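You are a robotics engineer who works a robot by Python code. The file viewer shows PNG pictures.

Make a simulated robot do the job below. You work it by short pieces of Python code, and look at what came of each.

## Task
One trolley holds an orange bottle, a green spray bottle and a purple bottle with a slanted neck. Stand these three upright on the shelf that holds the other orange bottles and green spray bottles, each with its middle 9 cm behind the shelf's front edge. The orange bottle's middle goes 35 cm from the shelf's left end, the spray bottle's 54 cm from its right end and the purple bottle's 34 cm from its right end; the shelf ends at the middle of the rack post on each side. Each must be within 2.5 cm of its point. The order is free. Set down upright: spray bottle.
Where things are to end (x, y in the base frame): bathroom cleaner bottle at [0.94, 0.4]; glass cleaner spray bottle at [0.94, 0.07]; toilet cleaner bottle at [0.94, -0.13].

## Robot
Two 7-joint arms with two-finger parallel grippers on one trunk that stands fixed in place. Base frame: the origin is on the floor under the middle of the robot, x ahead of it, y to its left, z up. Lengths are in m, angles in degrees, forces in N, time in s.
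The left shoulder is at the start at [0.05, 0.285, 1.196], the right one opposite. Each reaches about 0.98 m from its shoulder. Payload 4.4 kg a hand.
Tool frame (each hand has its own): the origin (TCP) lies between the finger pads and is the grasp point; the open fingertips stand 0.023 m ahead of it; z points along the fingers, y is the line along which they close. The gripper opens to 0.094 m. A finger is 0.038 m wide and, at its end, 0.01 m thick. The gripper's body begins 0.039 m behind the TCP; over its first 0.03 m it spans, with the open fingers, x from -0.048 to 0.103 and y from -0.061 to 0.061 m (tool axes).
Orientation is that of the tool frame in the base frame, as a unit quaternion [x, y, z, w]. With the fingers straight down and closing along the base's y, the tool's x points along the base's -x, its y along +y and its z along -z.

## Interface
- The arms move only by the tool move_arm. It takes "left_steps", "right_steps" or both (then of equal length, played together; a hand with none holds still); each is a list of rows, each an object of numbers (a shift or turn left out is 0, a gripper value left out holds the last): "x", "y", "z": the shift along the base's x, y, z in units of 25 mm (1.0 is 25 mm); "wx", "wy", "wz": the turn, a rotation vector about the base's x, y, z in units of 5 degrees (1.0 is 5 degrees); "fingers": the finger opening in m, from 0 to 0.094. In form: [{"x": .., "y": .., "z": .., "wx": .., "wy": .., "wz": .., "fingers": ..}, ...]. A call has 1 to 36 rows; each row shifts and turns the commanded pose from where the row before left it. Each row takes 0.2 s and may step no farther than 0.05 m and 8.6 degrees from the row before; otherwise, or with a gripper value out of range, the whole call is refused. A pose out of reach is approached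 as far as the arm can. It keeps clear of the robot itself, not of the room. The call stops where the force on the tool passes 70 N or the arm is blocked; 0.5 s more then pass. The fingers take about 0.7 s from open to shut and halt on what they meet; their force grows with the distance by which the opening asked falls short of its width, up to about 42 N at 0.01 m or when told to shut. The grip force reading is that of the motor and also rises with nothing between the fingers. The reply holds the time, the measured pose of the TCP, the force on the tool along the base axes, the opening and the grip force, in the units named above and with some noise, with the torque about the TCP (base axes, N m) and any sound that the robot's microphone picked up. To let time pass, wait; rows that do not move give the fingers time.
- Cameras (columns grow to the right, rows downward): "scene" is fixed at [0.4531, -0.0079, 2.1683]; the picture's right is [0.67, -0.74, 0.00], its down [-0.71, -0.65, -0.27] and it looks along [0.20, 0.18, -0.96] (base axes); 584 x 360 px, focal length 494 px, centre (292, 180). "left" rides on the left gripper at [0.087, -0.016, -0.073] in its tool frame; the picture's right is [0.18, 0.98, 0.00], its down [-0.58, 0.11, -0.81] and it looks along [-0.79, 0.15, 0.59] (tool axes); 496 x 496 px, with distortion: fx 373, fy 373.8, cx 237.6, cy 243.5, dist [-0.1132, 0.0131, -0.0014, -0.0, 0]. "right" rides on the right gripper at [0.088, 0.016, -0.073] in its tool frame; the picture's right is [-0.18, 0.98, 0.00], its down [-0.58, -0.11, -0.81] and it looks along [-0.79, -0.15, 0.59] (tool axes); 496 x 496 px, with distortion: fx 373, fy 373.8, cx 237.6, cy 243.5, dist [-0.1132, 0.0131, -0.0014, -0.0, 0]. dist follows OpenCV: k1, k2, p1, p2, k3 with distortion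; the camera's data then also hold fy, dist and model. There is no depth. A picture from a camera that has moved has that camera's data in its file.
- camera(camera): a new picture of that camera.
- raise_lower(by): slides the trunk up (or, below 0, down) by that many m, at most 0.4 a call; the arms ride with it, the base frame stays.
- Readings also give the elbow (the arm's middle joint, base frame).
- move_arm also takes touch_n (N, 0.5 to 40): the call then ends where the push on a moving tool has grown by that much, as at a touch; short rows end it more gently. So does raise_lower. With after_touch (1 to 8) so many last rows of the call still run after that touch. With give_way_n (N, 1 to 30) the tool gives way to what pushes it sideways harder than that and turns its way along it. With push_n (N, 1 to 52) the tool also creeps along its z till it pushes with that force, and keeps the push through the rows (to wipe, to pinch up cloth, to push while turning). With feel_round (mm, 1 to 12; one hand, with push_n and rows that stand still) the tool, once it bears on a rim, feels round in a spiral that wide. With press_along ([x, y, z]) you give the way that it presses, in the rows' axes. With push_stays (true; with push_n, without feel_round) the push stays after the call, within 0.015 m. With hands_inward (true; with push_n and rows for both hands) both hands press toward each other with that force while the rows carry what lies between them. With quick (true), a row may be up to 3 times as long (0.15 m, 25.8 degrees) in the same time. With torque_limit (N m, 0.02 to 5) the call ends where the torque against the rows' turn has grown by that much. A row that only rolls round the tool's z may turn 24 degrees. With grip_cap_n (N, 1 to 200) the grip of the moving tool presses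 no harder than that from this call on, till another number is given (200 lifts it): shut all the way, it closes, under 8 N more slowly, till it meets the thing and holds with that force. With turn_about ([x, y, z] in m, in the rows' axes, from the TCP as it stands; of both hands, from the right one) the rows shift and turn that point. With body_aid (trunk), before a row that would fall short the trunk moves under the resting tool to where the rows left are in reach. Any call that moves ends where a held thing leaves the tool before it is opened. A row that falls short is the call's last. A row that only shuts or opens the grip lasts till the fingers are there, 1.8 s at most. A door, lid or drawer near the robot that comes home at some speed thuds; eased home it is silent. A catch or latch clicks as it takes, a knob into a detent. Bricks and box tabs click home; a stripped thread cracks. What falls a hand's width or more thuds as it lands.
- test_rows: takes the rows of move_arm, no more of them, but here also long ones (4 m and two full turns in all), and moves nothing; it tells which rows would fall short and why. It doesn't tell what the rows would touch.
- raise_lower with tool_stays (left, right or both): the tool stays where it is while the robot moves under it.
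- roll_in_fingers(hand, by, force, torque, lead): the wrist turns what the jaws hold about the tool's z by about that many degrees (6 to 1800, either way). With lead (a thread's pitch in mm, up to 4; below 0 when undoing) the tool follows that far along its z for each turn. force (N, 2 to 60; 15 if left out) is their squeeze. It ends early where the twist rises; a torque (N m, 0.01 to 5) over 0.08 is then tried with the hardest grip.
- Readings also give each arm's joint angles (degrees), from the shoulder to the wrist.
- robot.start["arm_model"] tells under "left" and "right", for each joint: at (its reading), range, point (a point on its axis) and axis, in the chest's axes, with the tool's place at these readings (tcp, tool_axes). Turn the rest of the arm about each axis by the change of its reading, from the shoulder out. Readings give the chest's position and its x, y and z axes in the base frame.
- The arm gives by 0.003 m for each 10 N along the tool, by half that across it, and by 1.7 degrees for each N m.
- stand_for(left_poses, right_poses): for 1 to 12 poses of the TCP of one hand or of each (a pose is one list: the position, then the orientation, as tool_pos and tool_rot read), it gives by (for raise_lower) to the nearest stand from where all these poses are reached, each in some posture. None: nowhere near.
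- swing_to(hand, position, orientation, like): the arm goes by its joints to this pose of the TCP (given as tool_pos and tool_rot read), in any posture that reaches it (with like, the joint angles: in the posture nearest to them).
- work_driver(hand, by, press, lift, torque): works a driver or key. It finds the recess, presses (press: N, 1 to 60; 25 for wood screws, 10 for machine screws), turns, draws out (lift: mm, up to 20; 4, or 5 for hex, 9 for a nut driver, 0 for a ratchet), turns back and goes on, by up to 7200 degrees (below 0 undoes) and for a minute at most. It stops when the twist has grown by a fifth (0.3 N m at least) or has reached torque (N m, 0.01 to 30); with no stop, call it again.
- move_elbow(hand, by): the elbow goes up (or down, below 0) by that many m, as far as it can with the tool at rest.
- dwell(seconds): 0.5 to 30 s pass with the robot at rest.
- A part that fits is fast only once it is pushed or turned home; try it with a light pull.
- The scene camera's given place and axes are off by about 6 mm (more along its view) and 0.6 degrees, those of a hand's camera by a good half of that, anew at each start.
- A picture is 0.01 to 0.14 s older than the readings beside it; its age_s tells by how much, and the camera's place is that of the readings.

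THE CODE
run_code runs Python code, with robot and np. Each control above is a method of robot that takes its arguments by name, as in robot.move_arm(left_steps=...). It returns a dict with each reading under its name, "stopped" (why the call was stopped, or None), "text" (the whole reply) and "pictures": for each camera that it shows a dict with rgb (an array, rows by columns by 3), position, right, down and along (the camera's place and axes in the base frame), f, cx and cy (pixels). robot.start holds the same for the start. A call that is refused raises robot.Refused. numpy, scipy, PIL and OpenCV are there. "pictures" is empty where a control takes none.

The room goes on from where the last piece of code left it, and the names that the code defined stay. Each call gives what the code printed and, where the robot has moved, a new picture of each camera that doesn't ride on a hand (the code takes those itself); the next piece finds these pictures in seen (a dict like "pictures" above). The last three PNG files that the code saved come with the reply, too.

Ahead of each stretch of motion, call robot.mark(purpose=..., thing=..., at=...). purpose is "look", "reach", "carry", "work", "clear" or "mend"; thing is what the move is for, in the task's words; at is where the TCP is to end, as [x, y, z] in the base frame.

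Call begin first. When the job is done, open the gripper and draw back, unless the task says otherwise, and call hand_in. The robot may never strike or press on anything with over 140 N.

Request:
begin()

```text
The code runs in /workdir/runs/start0.
time: 0.0
left_tool_pos: [0.488, 0.5128, 1.2494]
left_tool_rot: [-0.001, 1.0, 0.001, 0.001]
left_contact_force: [-0.1, 0.7, -0.4]
left_moment: [0.02, 0.0, -0.02]
left_grip_width: 0.094
left_grasp_force: 0.2
left_joint angles: [-12.7, 118.2, 23.3, 103.5, 118.6, -91.5, 23.0]
left_elbow: [0.1119, 0.6541, 1.39]
right_tool_pos: [0.5104, 0.0089, 1.2145]
right_tool_rot: [0.0, 1.0, 0.0, 0.0]
right_contact_force: [-0.1, -0.8, 0.4]
right_moment: [-0.03, -0.02, -0.05]
right_grip_width: 0.0941
right_grasp_force: 0.0
right_joint angles: [93.8, 12.9, -69.1, 96.5, -83.4, 111.1, -94.5]
right_elbow: [0.4623, -0.3594, 1.2289]
trunk travel left (down, up): [-0.275, 0.288]
chest position: [0.0001, 0.0007, 1.1952]
chest axes: [[1.0, 0.0, 0.0], [0.0, 1.0, 0.0], [0.0, 0.0, 1.0]]
at 0 s; pictures: scene
```

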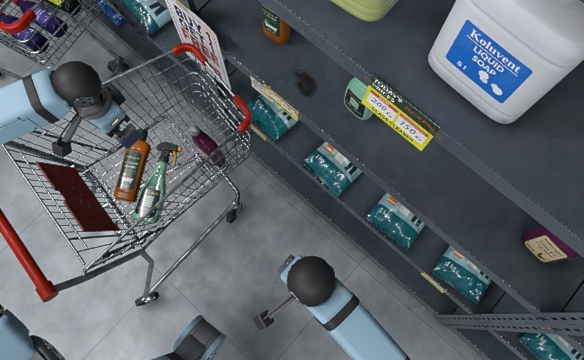

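```python
from PIL import Image
import cv2, json
print(robot.start.keys())
print(robot.start['text'])
print(robot.start['arm_model'])
def save(p,name,scale=1):
    im=Image.fromarray(p['rgb'])
    if scale!=1: im=im.resize((int(im.width*scale),int(im.height*scale)),Image.LANCZOS)
    im.save(name)
P={}
for c in ['scene','left','right']:
    r=robot.camera(camera=c)
    P[c]=r['pictures'][c]
    print({k:v for k,v in P[c].items() if k!='rgb'})
save(P['scene'],'s0.png',3);save(P['left'],'l0.png',2);save(P['right'],'r0.png',2)
```

```text
dict_keys(['stopped', 'text', 'time', 'left_tool_pos', 'left_tool_rot', 'left_contact_force', 'left_moment', 'left_grip_width', 'left_grasp_force', 'left_joint angles', 'left_elbow', 'right_tool_pos', 'right_tool_rot', 'right_contact_force', 'right_moment', 'right_grip_width', 'right_grasp_force', 'right_joint angles', 'right_elbow', 'trunk travel left (down, up)', 'chest position', 'chest axes', 'pictures', 'arm_model'])
time: 0.0
left_tool_pos: [0.488, 0.5128, 1.2494]
left_tool_rot: [-0.001, 1.0, 0.001, 0.001]
left_contact_force: [-0.1, 0.7, -0.4]
left_moment: [0.02, 0.0, -0.02]
left_grip_width: 0.094
left_grasp_force: 0.2
left_joint angles: [-12.7, 118.2, 23.3, 103.5, 118.6, -91.5, 23.0]
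left_elbow: [0.1119, 0.6541, 1.39]
right_tool_pos: [0.5104, 0.0089, 1.2145]
right_tool_rot: [0.0, 1.0, 0.0, 0.0]
right_contact_force: [-0.1, -0.8, 0.4]
right_moment: [-0.03, -0.02, -0.05]
right_grip_width: 0.0941
right_grasp_force: 0.0
right_joint angles: [93.8, 12.9, -69.1, 96.5, -83.4, 111.1, -94.5]
right_elbow: [0.4623, -0.3594, 1.2289]
trunk travel left (down, up): [-0.275, 0.288]
chest position: [0.0001, 0.0007, 1.1952]
chest axes: [[1.0, 0.0, 0.0], [0.0, 1.0, 0.0], [0.0, 0.0, 1.0]]
{'left': {'at': [-12.69, 118.17, 23.32, 103.54, 118.65, -91.52, 22.96], 'range': [[-66.0, 170.0], [-23.0, 147.0], [-147.0, 147.0], [2.0, 144.0], [-164.0, 164.0], [-115.0, 115.0], [-172.0, 172.0]], 'point': [[0.05, 0.2094, 0.0], [0.05, 0.285, 0.0], [0.0631, 0.3961, 0.058], [0.113, 0.6515, 0.1962], [0.2375, 0.6181, 0.2093], [0.4881, 0.5125, 0.2167], [0.4881, 0.5126, 0.1617]], 'axis': [[0.0, -1.0, 0.0], [0.9756, 0.0, -0.2197], [-0.1037, -0.8815, -0.4606], [0.2084, 0.4336, -0.8767], [-0.9212, 0.3881, -0.0271], [-0.3883, -0.9216, -0.0012], [-0.0009, -0.0009, 1.0]], 'slides': [False, False, False, False, False, False, False], 'tcp': [0.4882, 0.5127, 0.0547], 'tool_axes': [[-1.0, -0.0021, -0.0009], [-0.0021, 1.0, 0.0009], [0.0009, 0.0009, -1.0]]}, 'right': {'at': [93.85, 12.92, -69.07, 96.51, -83.41, 111.14, -94.48], 'range': [[-66.0, 170.0], [-23.0, 147.0], [-147.0, 147.0], [2.0, 144.0], [-164.0, 164.0], [-115.0, 115.0], [-172.0, 172.0]], 'point': [[0.05, -0.2094, 0.0], [0.05, -0.285, 0.0], [0.1725, -0.3132, 0.0082], [0.4621, -0.3607, 0.0349], [0.4912, -0.244, 0.0832], [0.511, 0.0089, 0.1813], [0.511, 0.0089, 0.1263]], 'axis': [[0.0, -1.0, 0.0], [0.0671, 0.0, -0.9977], [0.9725, -0.2235, 0.0654], [-0.1423, -0.3482, 0.9265], [0.0729, 0.9298, 0.3607], [-0.9969, 0.0782, 0.0], [0.0, 0.0001, -1.0]],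 'slides': [False, False, False, False, False, False, False], 'tcp': [0.511, 0.0089, 0.0193], 'tool_axes': [[-1.0, 0.0, 0.0], [0.0, 1.0, 0.0001], [0.0, 0.0001, -1.0]]}}
{'position': array([ 0.4531, -0.0079,  2.1683]), 'right': array([ 0.6705, -0.7419,  0.    ]), 'down': array([-0.7149, -0.6461, -0.2674]), 'along': array([ 0.1984,  0.1793, -0.9636]), 'f': 494.5, 'cx': 292.0, 'cy': 180.0, 'age_s': 0.058}
{'position': array([0.4004, 0.4965, 1.3228]), 'right': array([-1.857e-01,  9.826e-01,  7.000e-04]), 'down': array([0.5796, 0.109 , 0.8076]), 'along': array([ 0.7934,  0.1504, -0.5898]), 'f': 373.0, 'cx': 237.6, 'cy': 243.5, 'fy': 373.8, 'dist': array([-0.1132,  0.0131, -0.0014, -0.    ,  0.    ]), 'model': 'radial', 'age_s': 0.045}
{'position': array([0.4223, 0.0251, 1.2862]), 'right': array([ 0.1835,  0.983 , -0.0014]), 'down': array([ 0.5825, -0.1076,  0.8057]), 'along': array([ 0.7918, -0.1487, -0.5924]), 'f': 373.0, 'cx': 237.6, 'cy': 243.5, 'fy': 373.8, 'dist': array([-0.1132,  0.0131, -0.0014, -0.    ,  0.    ]), 'model': 'radial', 'age_s': 0.049}
at 0 s; pictures: s0.png, l0.png, r0.png
```

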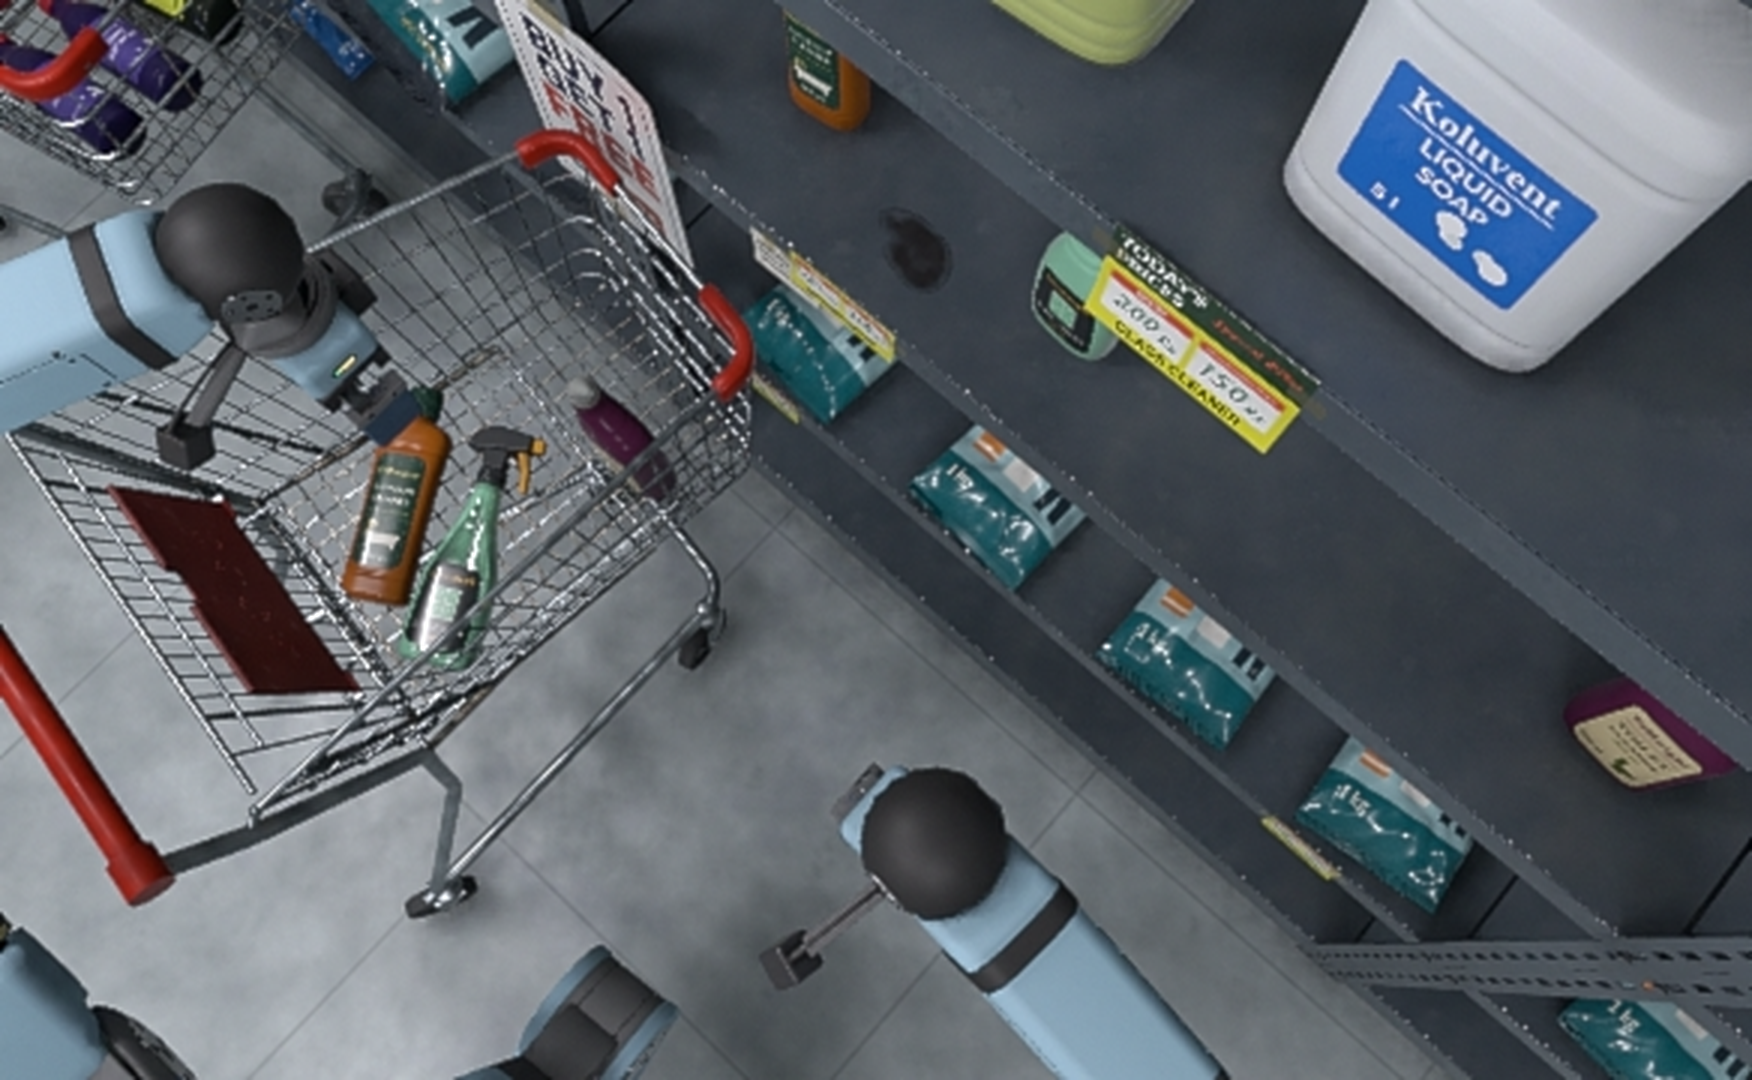

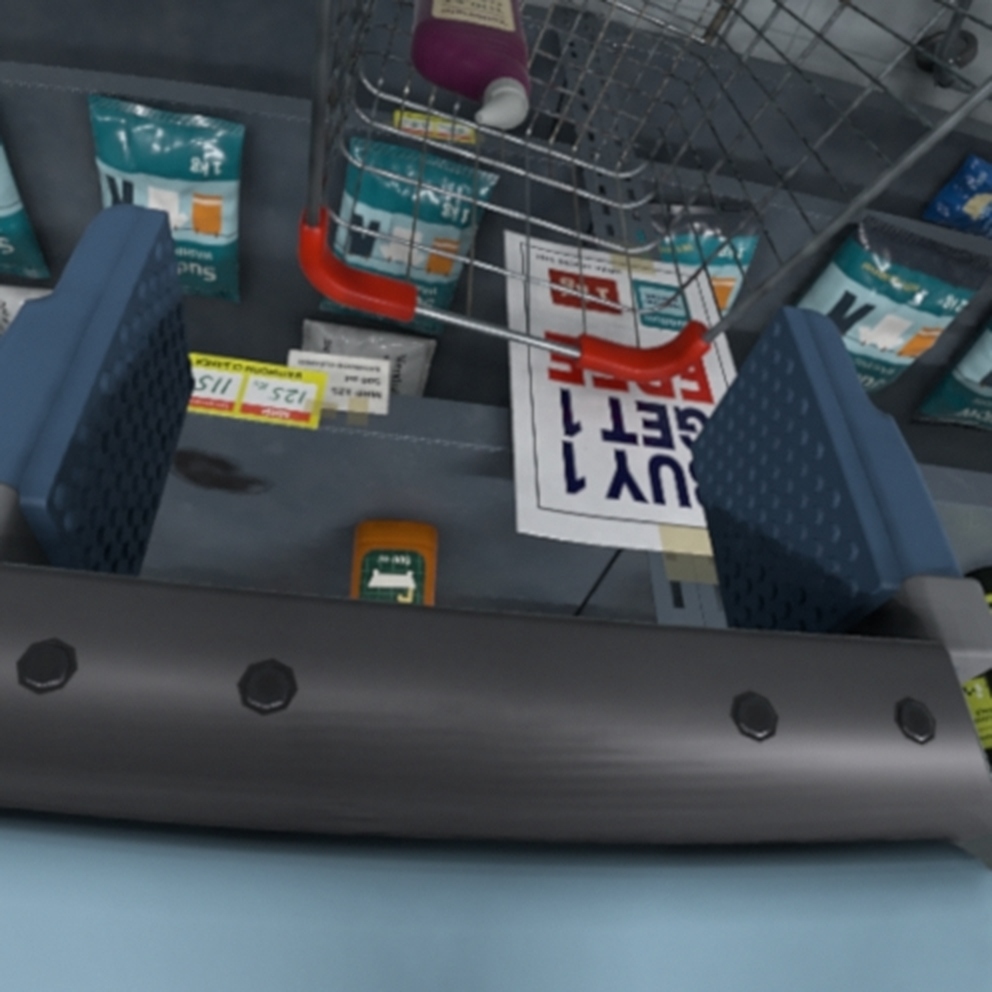

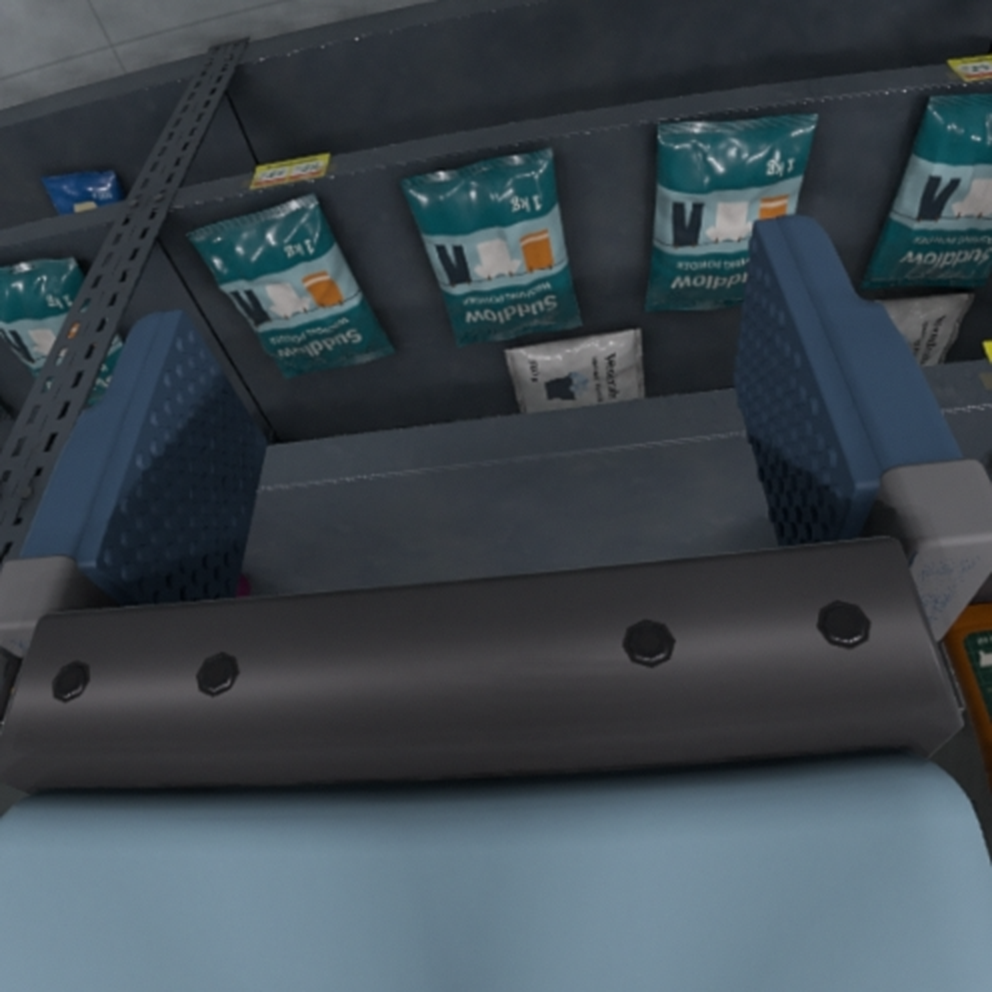

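```python
from PIL import ImageDraw
from scipy.spatial.transform import Rotation as R
np.set_printoptions(precision=4,suppress=True)
def Kd(p):
    K=np.array([[p['f'],0,p['cx']],[0,p.get('fy',p['f']),p['cy']],[0,0,1.]])
    d=np.array(p.get('dist',np.zeros(5)),float)
    return K,d
def Rc(p): return np.array([p['right'],p['down'],p['along']]).T
def ray(p,u,v):
    K,d=Kd(p)
    n=cv2.undistortPointsIter(np.array([[[u,v]]],float),K,d,None,None,(cv2.TERM_CRITERIA_COUNT|cv2.TERM_CRITERIA_EPS,50,1e-10))[0,0]
    w=Rc(p)@np.array([n[0],n[1],1.]); return np.array(p['position']),w/np.linalg.norm(w)
def proj(p,X):
    K,d=Kd(p); X=np.atleast_2d(np.array(X,float))
    c=(X-p['position'])@Rc(p)
    uv,_=cv2.projectPoints(c,np.zeros(3),np.zeros(3),K,d)
    return uv[:,0]
def onplane(p,u,v,ax,val):
    o,w=ray(p,u,v); return o+w*(val-o[ax])/w[ax]
def tri(obs):
    A=np.zeros((3,3));b=np.zeros(3);rs=[]
    for p,u,v in obs:
        o,w=ray(p,u,v);M=np.eye(3)-np.outer(w,w);A+=M;b+=M@o;rs.append((o,M))
    X=np.linalg.solve(A,b)
    return X,[round(float(np.linalg.norm(M@(X-o))),4) for o,M in rs]
def crop(p,box,name,s=6,step=10,pts=None,gam=1.0,lines=None):
    x0,y0,x1,y1=box
    a=p['rgb']
    if gam!=1: a=(255*(a/255.)**gam).astype(np.uint8)
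    im=Image.fromarray(a).crop(box).resize(((x1-x0)*s,(y1-y0)*s),Image.BICUBIC)
    d=ImageDraw.Draw(im)
    f=lambda u,v:((u-x0+.5)*s,(v-y0+.5)*s)
    for x in range((x0//step+1)*step,x1,step):
        X=f(x,0)[0]; d.line([X,0,X,8],fill=(255,255,0)); d.text((X+2,8),str(x),fill=(255,255,0))
        for y in range((y0//step+1)*step,y1,step):
            Y=f(0,y)[1]; d.ellipse([X-1,Y-1,X+1,Y+1],fill=(255,255,0))
    for y in range((y0//step+1)*step,y1,step):
        Y=f(0,y)[1]; d.line([0,Y,8,Y],fill=(255,255,0)); d.text((10,Y-5),str(y),fill=(255,255,0))
    if pts is not None:
        for u,v in proj(p,pts):
            X,Y=f(u,v); d.ellipse([X-4,Y-4,X+4,Y+4],outline=(255,0,255),width=2)
    if lines is not None:
        for L in lines:
            L=np.array(L,float); Q=np.concatenate([np.linspace(L[i],L[i+1],12) for i in range(len(L)-1)])
            d.line([f(u,v) for u,v in proj(p,Q)],fill=(0,255,255),width=1)
    im.save(name)
crop(P['scene'],(70,30,270,260),'a.png',6,gam=.8)
crop(P['left'],(80,0,400,310),'b.png',4,step=20,gam=.8)
crop(P['scene'],(220,0,460,200),'c.png',6,gam=.7)
```

```text
at 0 s; pictures: a.png, b.png, c.png
```

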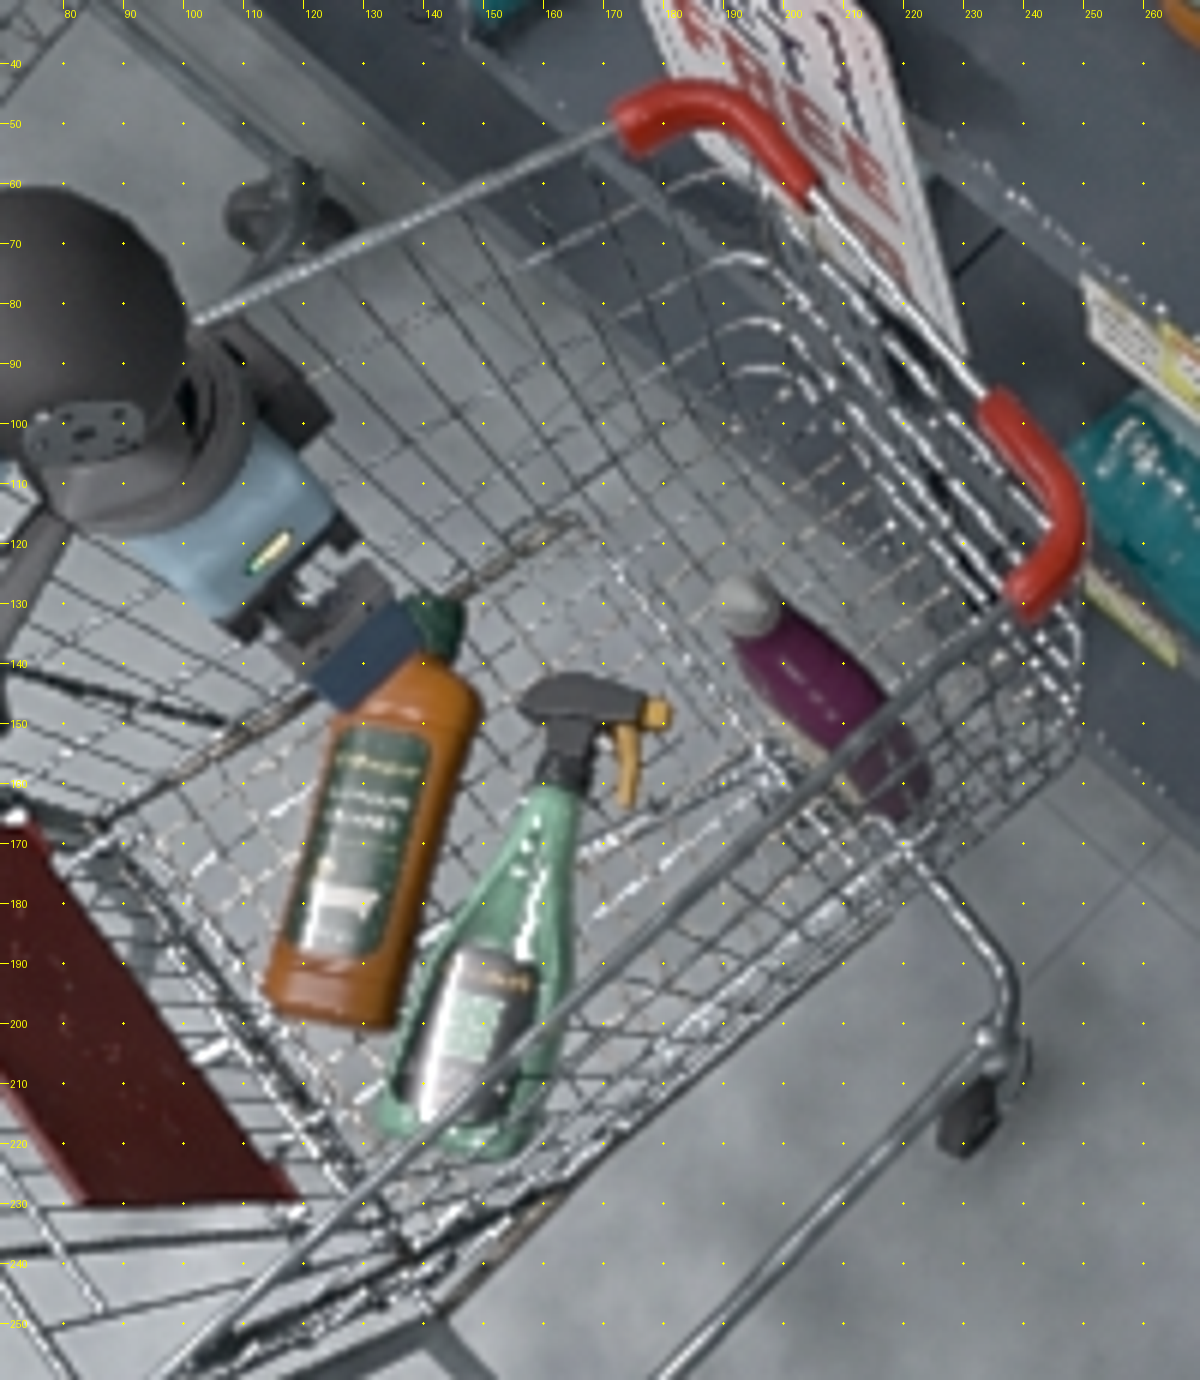

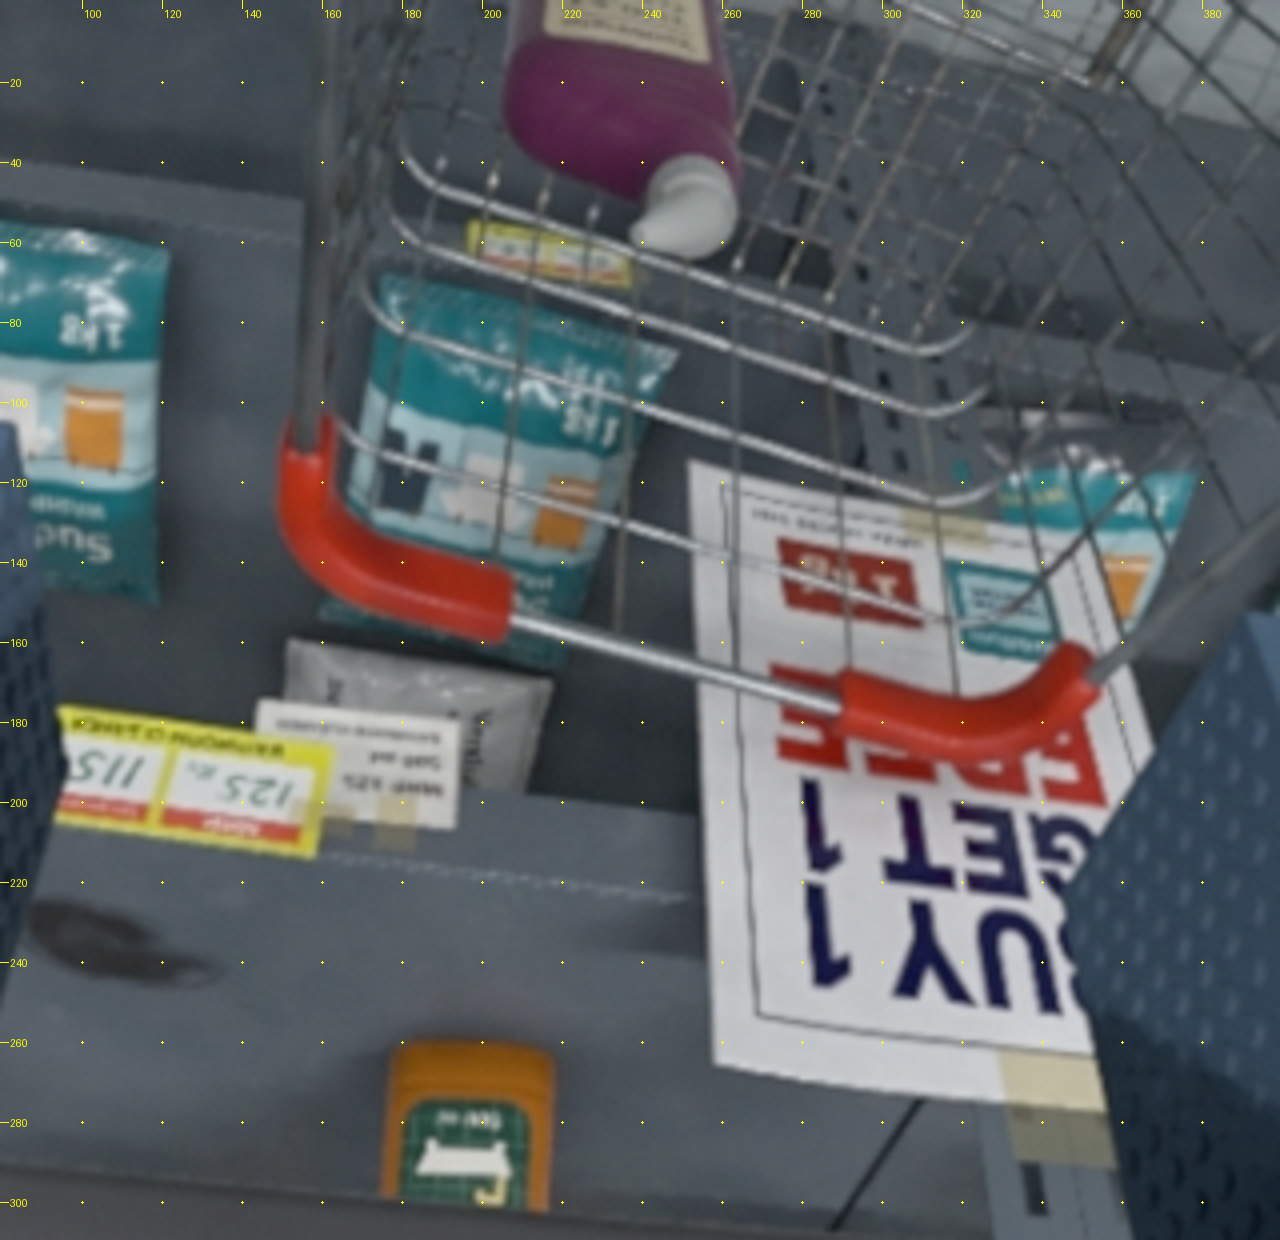

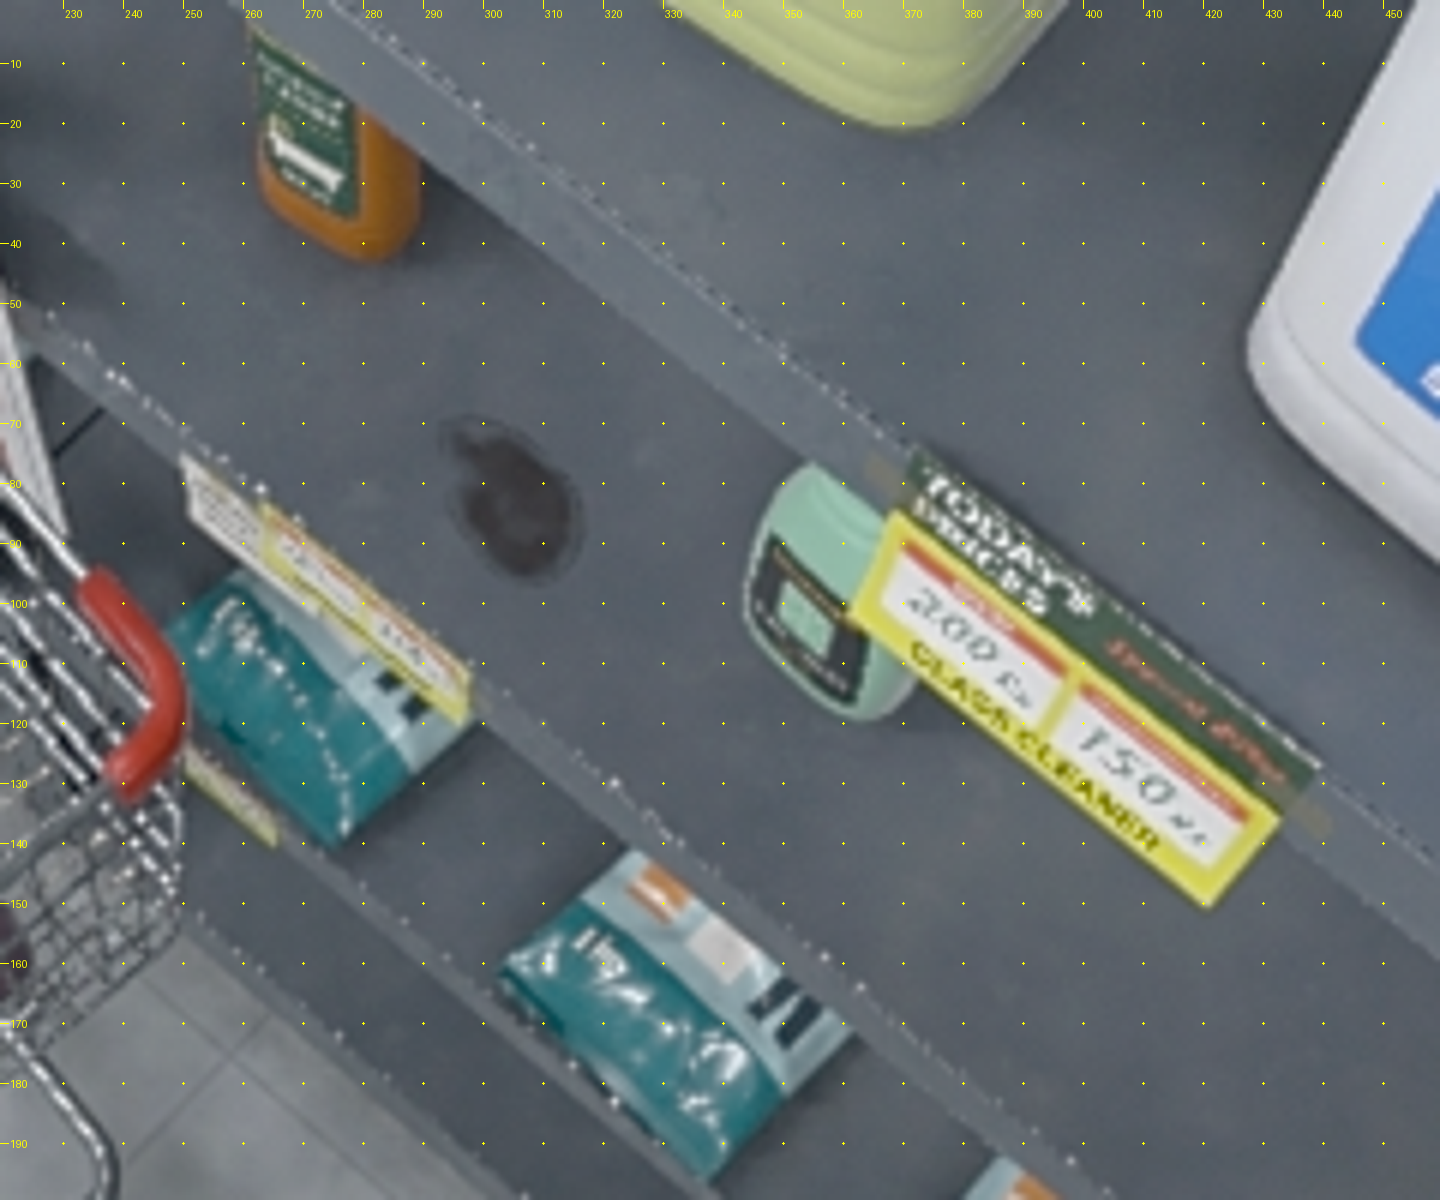

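```python
S,L,Rr=P['scene'],P['left'],P['right']
F={'redR_front_end':((234.5,96.5),(207,151)),'redR_side_end':((239,130),(156,108)),'redL_front_end':((204,62),(289,175)),'redL_side_end':((173.5,51.5),(350,167)),
'stain':((306,85),(102,235)),'tag yellow top left':((263,83),(158,213.5)),'white top left':((249.5,75),(193.5,206.5)),'white bottom left':((251,86),(194,179)),
'purple cap':((193,129),(252,54)),'poster bottom right':((230,89),(252,115)),'poster topright':((216,35),(258,265)),'orange bathtub':((270,26.5),(195,289)),'low tag':((265.5,140),(196,55))}
for k,(a,b) in F.items(): print(k,*tri([(S,*a),(L,*b)]))
crop(S,(380,180,584,360),'a.png',6,gam=.7)
crop(Rr,(0,0,496,310),'b.png',3,step=20,gam=.7)
```

```text
redR_front_end [0.7956 0.5242 0.8558] [0.0036, 0.0036]
redR_side_end [0.7281 0.442  0.859 ] [0.004, 0.004]
redL_front_end [0.8148 0.6654 0.8615] [0.0025, 0.0025]
redL_side_end [0.7811 0.7618 0.8557] [0.0009, 0.0009]
stain [0.925  0.3666 0.9492] [0.0033, 0.0033]
tag yellow top left [0.8528 0.4584 0.9477] [0.0021, 0.0021]
white top left [0.8535 0.5119 0.9238] [0.002, 0.002]
white bottom left [0.8492 0.5084 0.8666] [0.0023, 0.0023]
purple cap [0.6532 0.5671 0.7987] [0.0025, 0.0025]
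poster bottom right [0.8479 0.6203 0.6712] [0.0131, 0.0131]
poster topright [0.8457 0.6125 1.0275] [0.0016, 0.0016]
orange bathtub [0.9648 0.5314 1.0115] [0.0028, 0.0028]
low tag [0.851  0.4835 0.4477] [0.0058, 0.0058]
at 0 s; pictures: a.png, b.png
```

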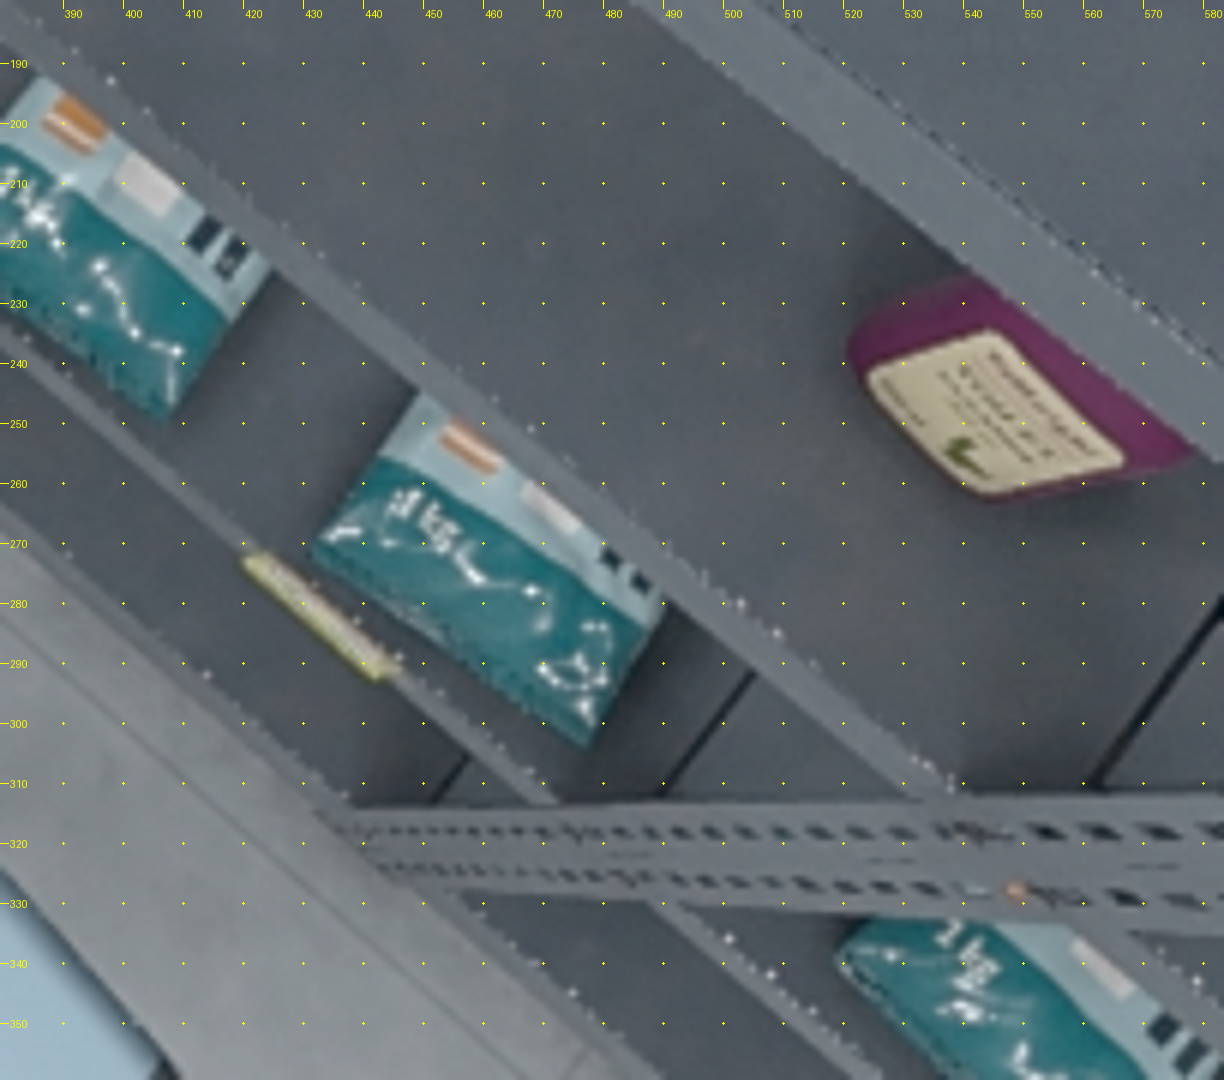

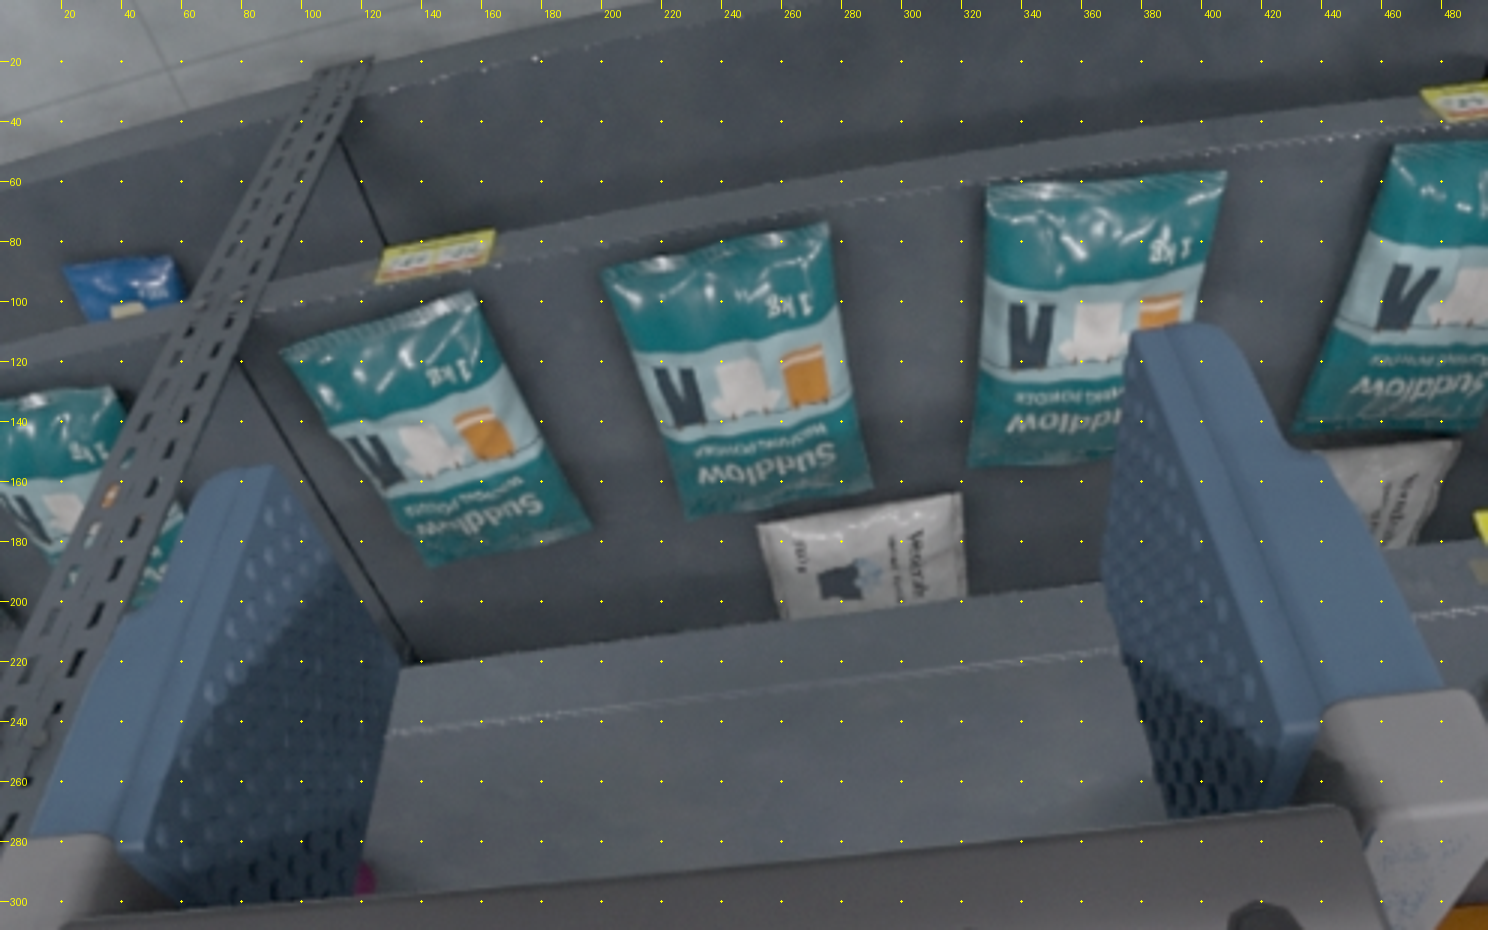

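```python
print('edge R',[onplane(Rr,*q,0,.85) for q in [(140,243),(260,228),(360,217),(480,204)]])
print('edge L',[onplane(L,*q,0,.85) for q in [(170,215),(245,224)]])
print('edge S',[onplane(S,*q,0,.85) for q in [(238,62),(322,130),(398,193),(509,285)]])
print('upper top S',[onplane(S,*q,0,.85) for q in [(285,6),(350,59),(440,129),(562,225)]])
print('upper bot S',[onplane(S,*q,0,.85) for q in [(290,26),(350,73),(500,192),(560,240)]])
print('tag bottom',[onplane(S,*q,0,.847) for q in [(361,102),(420.5,151),(433,136),(372,74)]])
print('post',onplane(S,540,322,0,.847),onplane(Rr,50,155,0,.847), onplane(L,346,300,0,.847))
print('gaps',onplane(S,563,309,2,.95),onplane(S,583,281,2,.95),onplane(L,309,275,2,.95),onplane(L,288,306,2,.95))
print('orange shelf',[onplane(S,*q,2,.955) for q in [(263,32),(280,43),(289,33)]])
print('green shelf',[onplane(S,*q,2,.955) for q in [(344,103),(362,119),(372,112)]])
print('purple shelf',[onplane(S,*q,2,.955) for q in [(521,238),(542,262)]])
for z in (.55,.6,.65):
    print(z,'orange',[onplane(S,*q,2,z) for q in [(124,199),(143,129)]],'green',[onplane(S,*q,2,z) for q in [(144,221),(166,143)]])
print('rim',[onplane(S,*q,2,.87) for q in [(239,130),(173.5,51.5),(102,83),(96,259),(85,272),(3,145)]])
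print('handle',[onplane(S,*q,2,1.0) for q in [(47,292),(0,213)]])
```

```text
edge R [array([ 0.85  , -0.2097,  0.9447]), array([ 0.85  , -0.0217,  0.9424]), array([0.85  , 0.123 , 0.9431]), array([0.85  , 0.2941, 0.944 ])]
edge L [array([0.85  , 0.4754, 0.9485]), array([0.85  , 0.5937, 0.9487])]
edge S [array([0.85  , 0.5483, 0.9609]), array([0.85  , 0.2466, 0.9744]), array([ 0.85  , -0.0039,  0.9768]), array([ 0.85  , -0.338 ,  0.9801])]
upper top S [array([0.85  , 0.368 , 1.3848]), array([0.85  , 0.212 , 1.3796]), array([0.85  , 0.0122, 1.3826]), array([ 0.85  , -0.2341,  1.3832])]
upper bot S [array([0.85  , 0.356 , 1.3331]), array([0.85  , 0.2055, 1.3356]), array([ 0.85  , -0.1351,  1.3369]), array([ 0.85  , -0.2595,  1.3361])]
tag bottom [array([0.847 , 0.165 , 1.2715]), array([0.847 , 0.0153, 1.2676]), array([0.847 , 0.014 , 1.3515]), array([0.847 , 0.1614, 1.3924])]
post [ 0.847  -0.4603  0.9241] [ 0.847  -0.4621  0.6807] [0.847  0.7428 1.0714]
gaps [ 0.9004 -0.4746  0.95  ] [ 0.9879 -0.4736  0.95  ] [0.9775 0.7459 0.95  ] [1.1115 0.7448 0.95  ]
orange shelf [array([0.9654, 0.5636, 0.955 ]), array([0.9717, 0.5054, 0.955 ]), array([1.0114, 0.5079, 0.955 ])]
green shelf [array([0.9535, 0.2578, 0.955 ]), array([0.9505, 0.1929, 0.955 ]), array([0.9835, 0.186 , 0.955 ])]
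purple shelf [array([ 0.9714, -0.3006,  0.955 ]), array([ 0.9573, -0.3725,  0.955 ])]
0.55 orange [array([0.3586, 0.6676, 0.55  ]), array([0.5743, 0.8038, 0.55  ])] green [array([0.3521, 0.563 , 0.55  ]), array([0.5921, 0.7067, 0.55  ])]
0.6 orange [array([0.3615, 0.6468, 0.6   ]), array([0.5706, 0.7787, 0.6   ])] green [array([0.3552, 0.5454, 0.6   ]), array([0.5878, 0.6846, 0.6   ])]
0.65 orange [array([0.3645, 0.6259, 0.65  ]), array([0.5668, 0.7536, 0.65  ])] green [array([0.3583, 0.5277, 0.65  ]), array([0.5835, 0.6626, 0.65  ])]
rim [array([0.7287, 0.4414, 0.87  ]), array([0.7776, 0.7544, 0.87  ]), array([0.5685, 0.8344, 0.87  ]), array([0.2188, 0.4696, 0.87  ]), array([0.1773, 0.4657, 0.87  ]), array([0.2568, 0.8973, 0.87  ])]
handle [array([0.1158, 0.449 , 1.    ]), array([0.1612, 0.6757, 1.    ])]
at 0 s; pictures: none, as the robot has not moved
```

```python
AM=robot.start['arm_model']
def fk(h,q,cz=1.1952):
    m=AM[h];T=np.eye(4);pts=[]
    for i in range(7):
        a=np.array(m['axis'][i]);a=a/np.linalg.norm(a);p=np.array(m['point'][i])
        pts.append(T[:3,:3]@p+T[:3,3]+[0,0,cz])
        Q=R.from_rotvec(a*np.radians(q[i]-m['at'][i])).as_matrix()
        A=np.eye(4);A[:3,:3]=Q;A[:3,3]=p-Q@p;T=T@A
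    return T[:3,:3]@np.array(m['tcp'])+T[:3,3]+[0,0,cz], T[:3,:3]@np.array(m['tool_axes']).T, np.array(pts)
for e in (2,10,20,30,40):
    q=np.array(AM['left']['at']);q[3]=e;t,Q,pts=fk('left',q);print(e,np.linalg.norm(pts[5]-pts[1]))
def ori(az,pitch,roll=0):
    # az: heading of the hand; pitch 90 = fingers down, 0 = level; camera on top/ahead
    B=np.array([[0,0,1],[0,-1,0],[1,0,0.]]).T
    return R.from_euler('z',az,degrees=True)*R.from_euler('y',pitch,degrees=True)*R.from_euler('x',roll,degrees=True)*R.from_matrix(B)
def pose(p,r): return [float(x) for x in list(p)+list(r.as_quat())]
for x,pt in [(0.94,0),(0.93,0),(0.925,15),(0.92,25),(0.91,30)]:
    r=robot.stand_for(left_poses=[pose([x,-0.13+(0.94-x)*.47,1.1],ori(-25,pt))]);print(x,pt,r['text'])
print(robot.stand_for(right_poses=[pose([.94,-0.13,1.04],ori(0,0)),pose([.6,.15,1.05],ori(30,0))])['text'])
print(robot.stand_for(left_poses=[pose([.94,.4,1.06],ori(0,0)),pose([.94,.07,1.08],ori(0,0)),pose([.46,.7,.58],ori(32,90)),pose([.66,.55,.76],ori(-10,50))])['text'])
```

```text
2 0.8206072082605617
10 0.8204028493342346
20 0.8145320244176153
30 0.8024658887568696
40 0.7842964464795494
0.94 0 by: None
0.93 0 by: None
0.925 15 by: None
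0.92 25 by: None
0.91 30 by: None
by: -0.1
by: -0.2
at 0 s; pictures: scene
```

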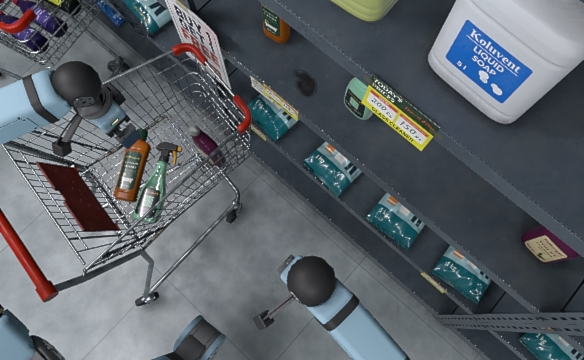

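```python
from scipy.spatial.transform import Slerp
from scipy.interpolate import PchipInterpolator
ST=robot.start
def cur(h): return np.array(ST[h+'_tool_pos']),R.from_quat(ST[h+'_tool_rot'])
def path(p0,r0,wps,vmax=0.04,wmax=7.5,n=None,ease=True):
    # wps: list of (pos,rot,fingers or None); smooth curve through the way points
    ps=[np.array(p0,float)]+[np.array(w[0],float) for w in wps]; rs=[r0]+[w[1] for w in wps]
    c=[0]
    for i in range(1,len(ps)):
        c.append(c[-1]+max(np.linalg.norm(ps[i]-ps[i-1])/vmax,np.degrees((rs[i]*rs[i-1].inv()).magnitude())/wmax,1e-3))
    c=np.array(c);f=PchipInterpolator(c,np.array(ps)) if len(ps)>2 else (lambda s:ps[0]+np.outer(s/c[-1],ps[1]-ps[0]))
    sl=Slerp(c,R.concatenate(rs))
    N=n or max(1,int(np.ceil(c[-1]))+(1 if ease and c[-1]>3 else 0))
    while True:
        w=np.ones(N)
        if ease and N>4: w[0]=.55;w[-1]=.5
        s=np.clip(np.concatenate([[0],np.cumsum(w)])/w.sum()*c[-1],0,c[-1])
        PP=f(s);RR=sl(s)
        dp=np.diff(PP,axis=0);dr=np.array([(RR[i+1]*RR[i].inv()).as_rotvec(degrees=True) for i in range(N)])
        if np.linalg.norm(dp,axis=1).max()<0.049 and np.linalg.norm(dr,axis=1).max()<8.5: break
        N+=1
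    rows=[]
    for i in range(N):
        row=dict(x=dp[i,0]/.025,y=dp[i,1]/.025,z=dp[i,2]/.025,wx=dr[i,0]/5,wy=dr[i,1]/5,wz=dr[i,2]/5)
        k=min(np.searchsorted(c,s[i+1]-1e-9)-1,len(wps)-1)
        if len(wps[k])>2 and wps[k][2] is not None: row['fingers']=wps[k][2]
        rows.append({a:float(b) for a,b in row.items()})
    return rows,PP,RR
for nm,h,p,r in [('or place','left',[.94,.4,1.06],ori(0,0)),('gr place','left',[.94,.07,1.08],ori(0,0)),('gr place2','left',[.94,.07,1.08],ori(-10,10)),('or grasp','left',[.46,.7,.58],ori(32,90)),('pu grasp','left',[.66,.55,.76],ori(-10,50)),('pu place','right',[.94,-.13,1.04],ori(0,0)),('ho','right',[.6,.15,1.05],ori(30,0))]:
    print(nm,robot.stand_for(**{h+'_poses':[pose(p,r)]})['text'])
p0,r0=cur('left')
for mid in (ori(90,90),ori(-90,90)):
    rows,PP,RR=path(p0,r0,[([.5,.56,1.2],mid),([.52,.6,1.08],ori(-10,50))])
    print(len(rows),robot.test_rows(left_steps=rows)['text'])
```

```text
or place by: -0.1
gr place by: -0.1
gr place2 by: 0.0
or grasp by: -0.2
pu grasp by: 0.0
pu place by: -0.1
ho by: 0.0
28 every row is in reach
25 every row is in reach
at 0 s; pictures: scene
```

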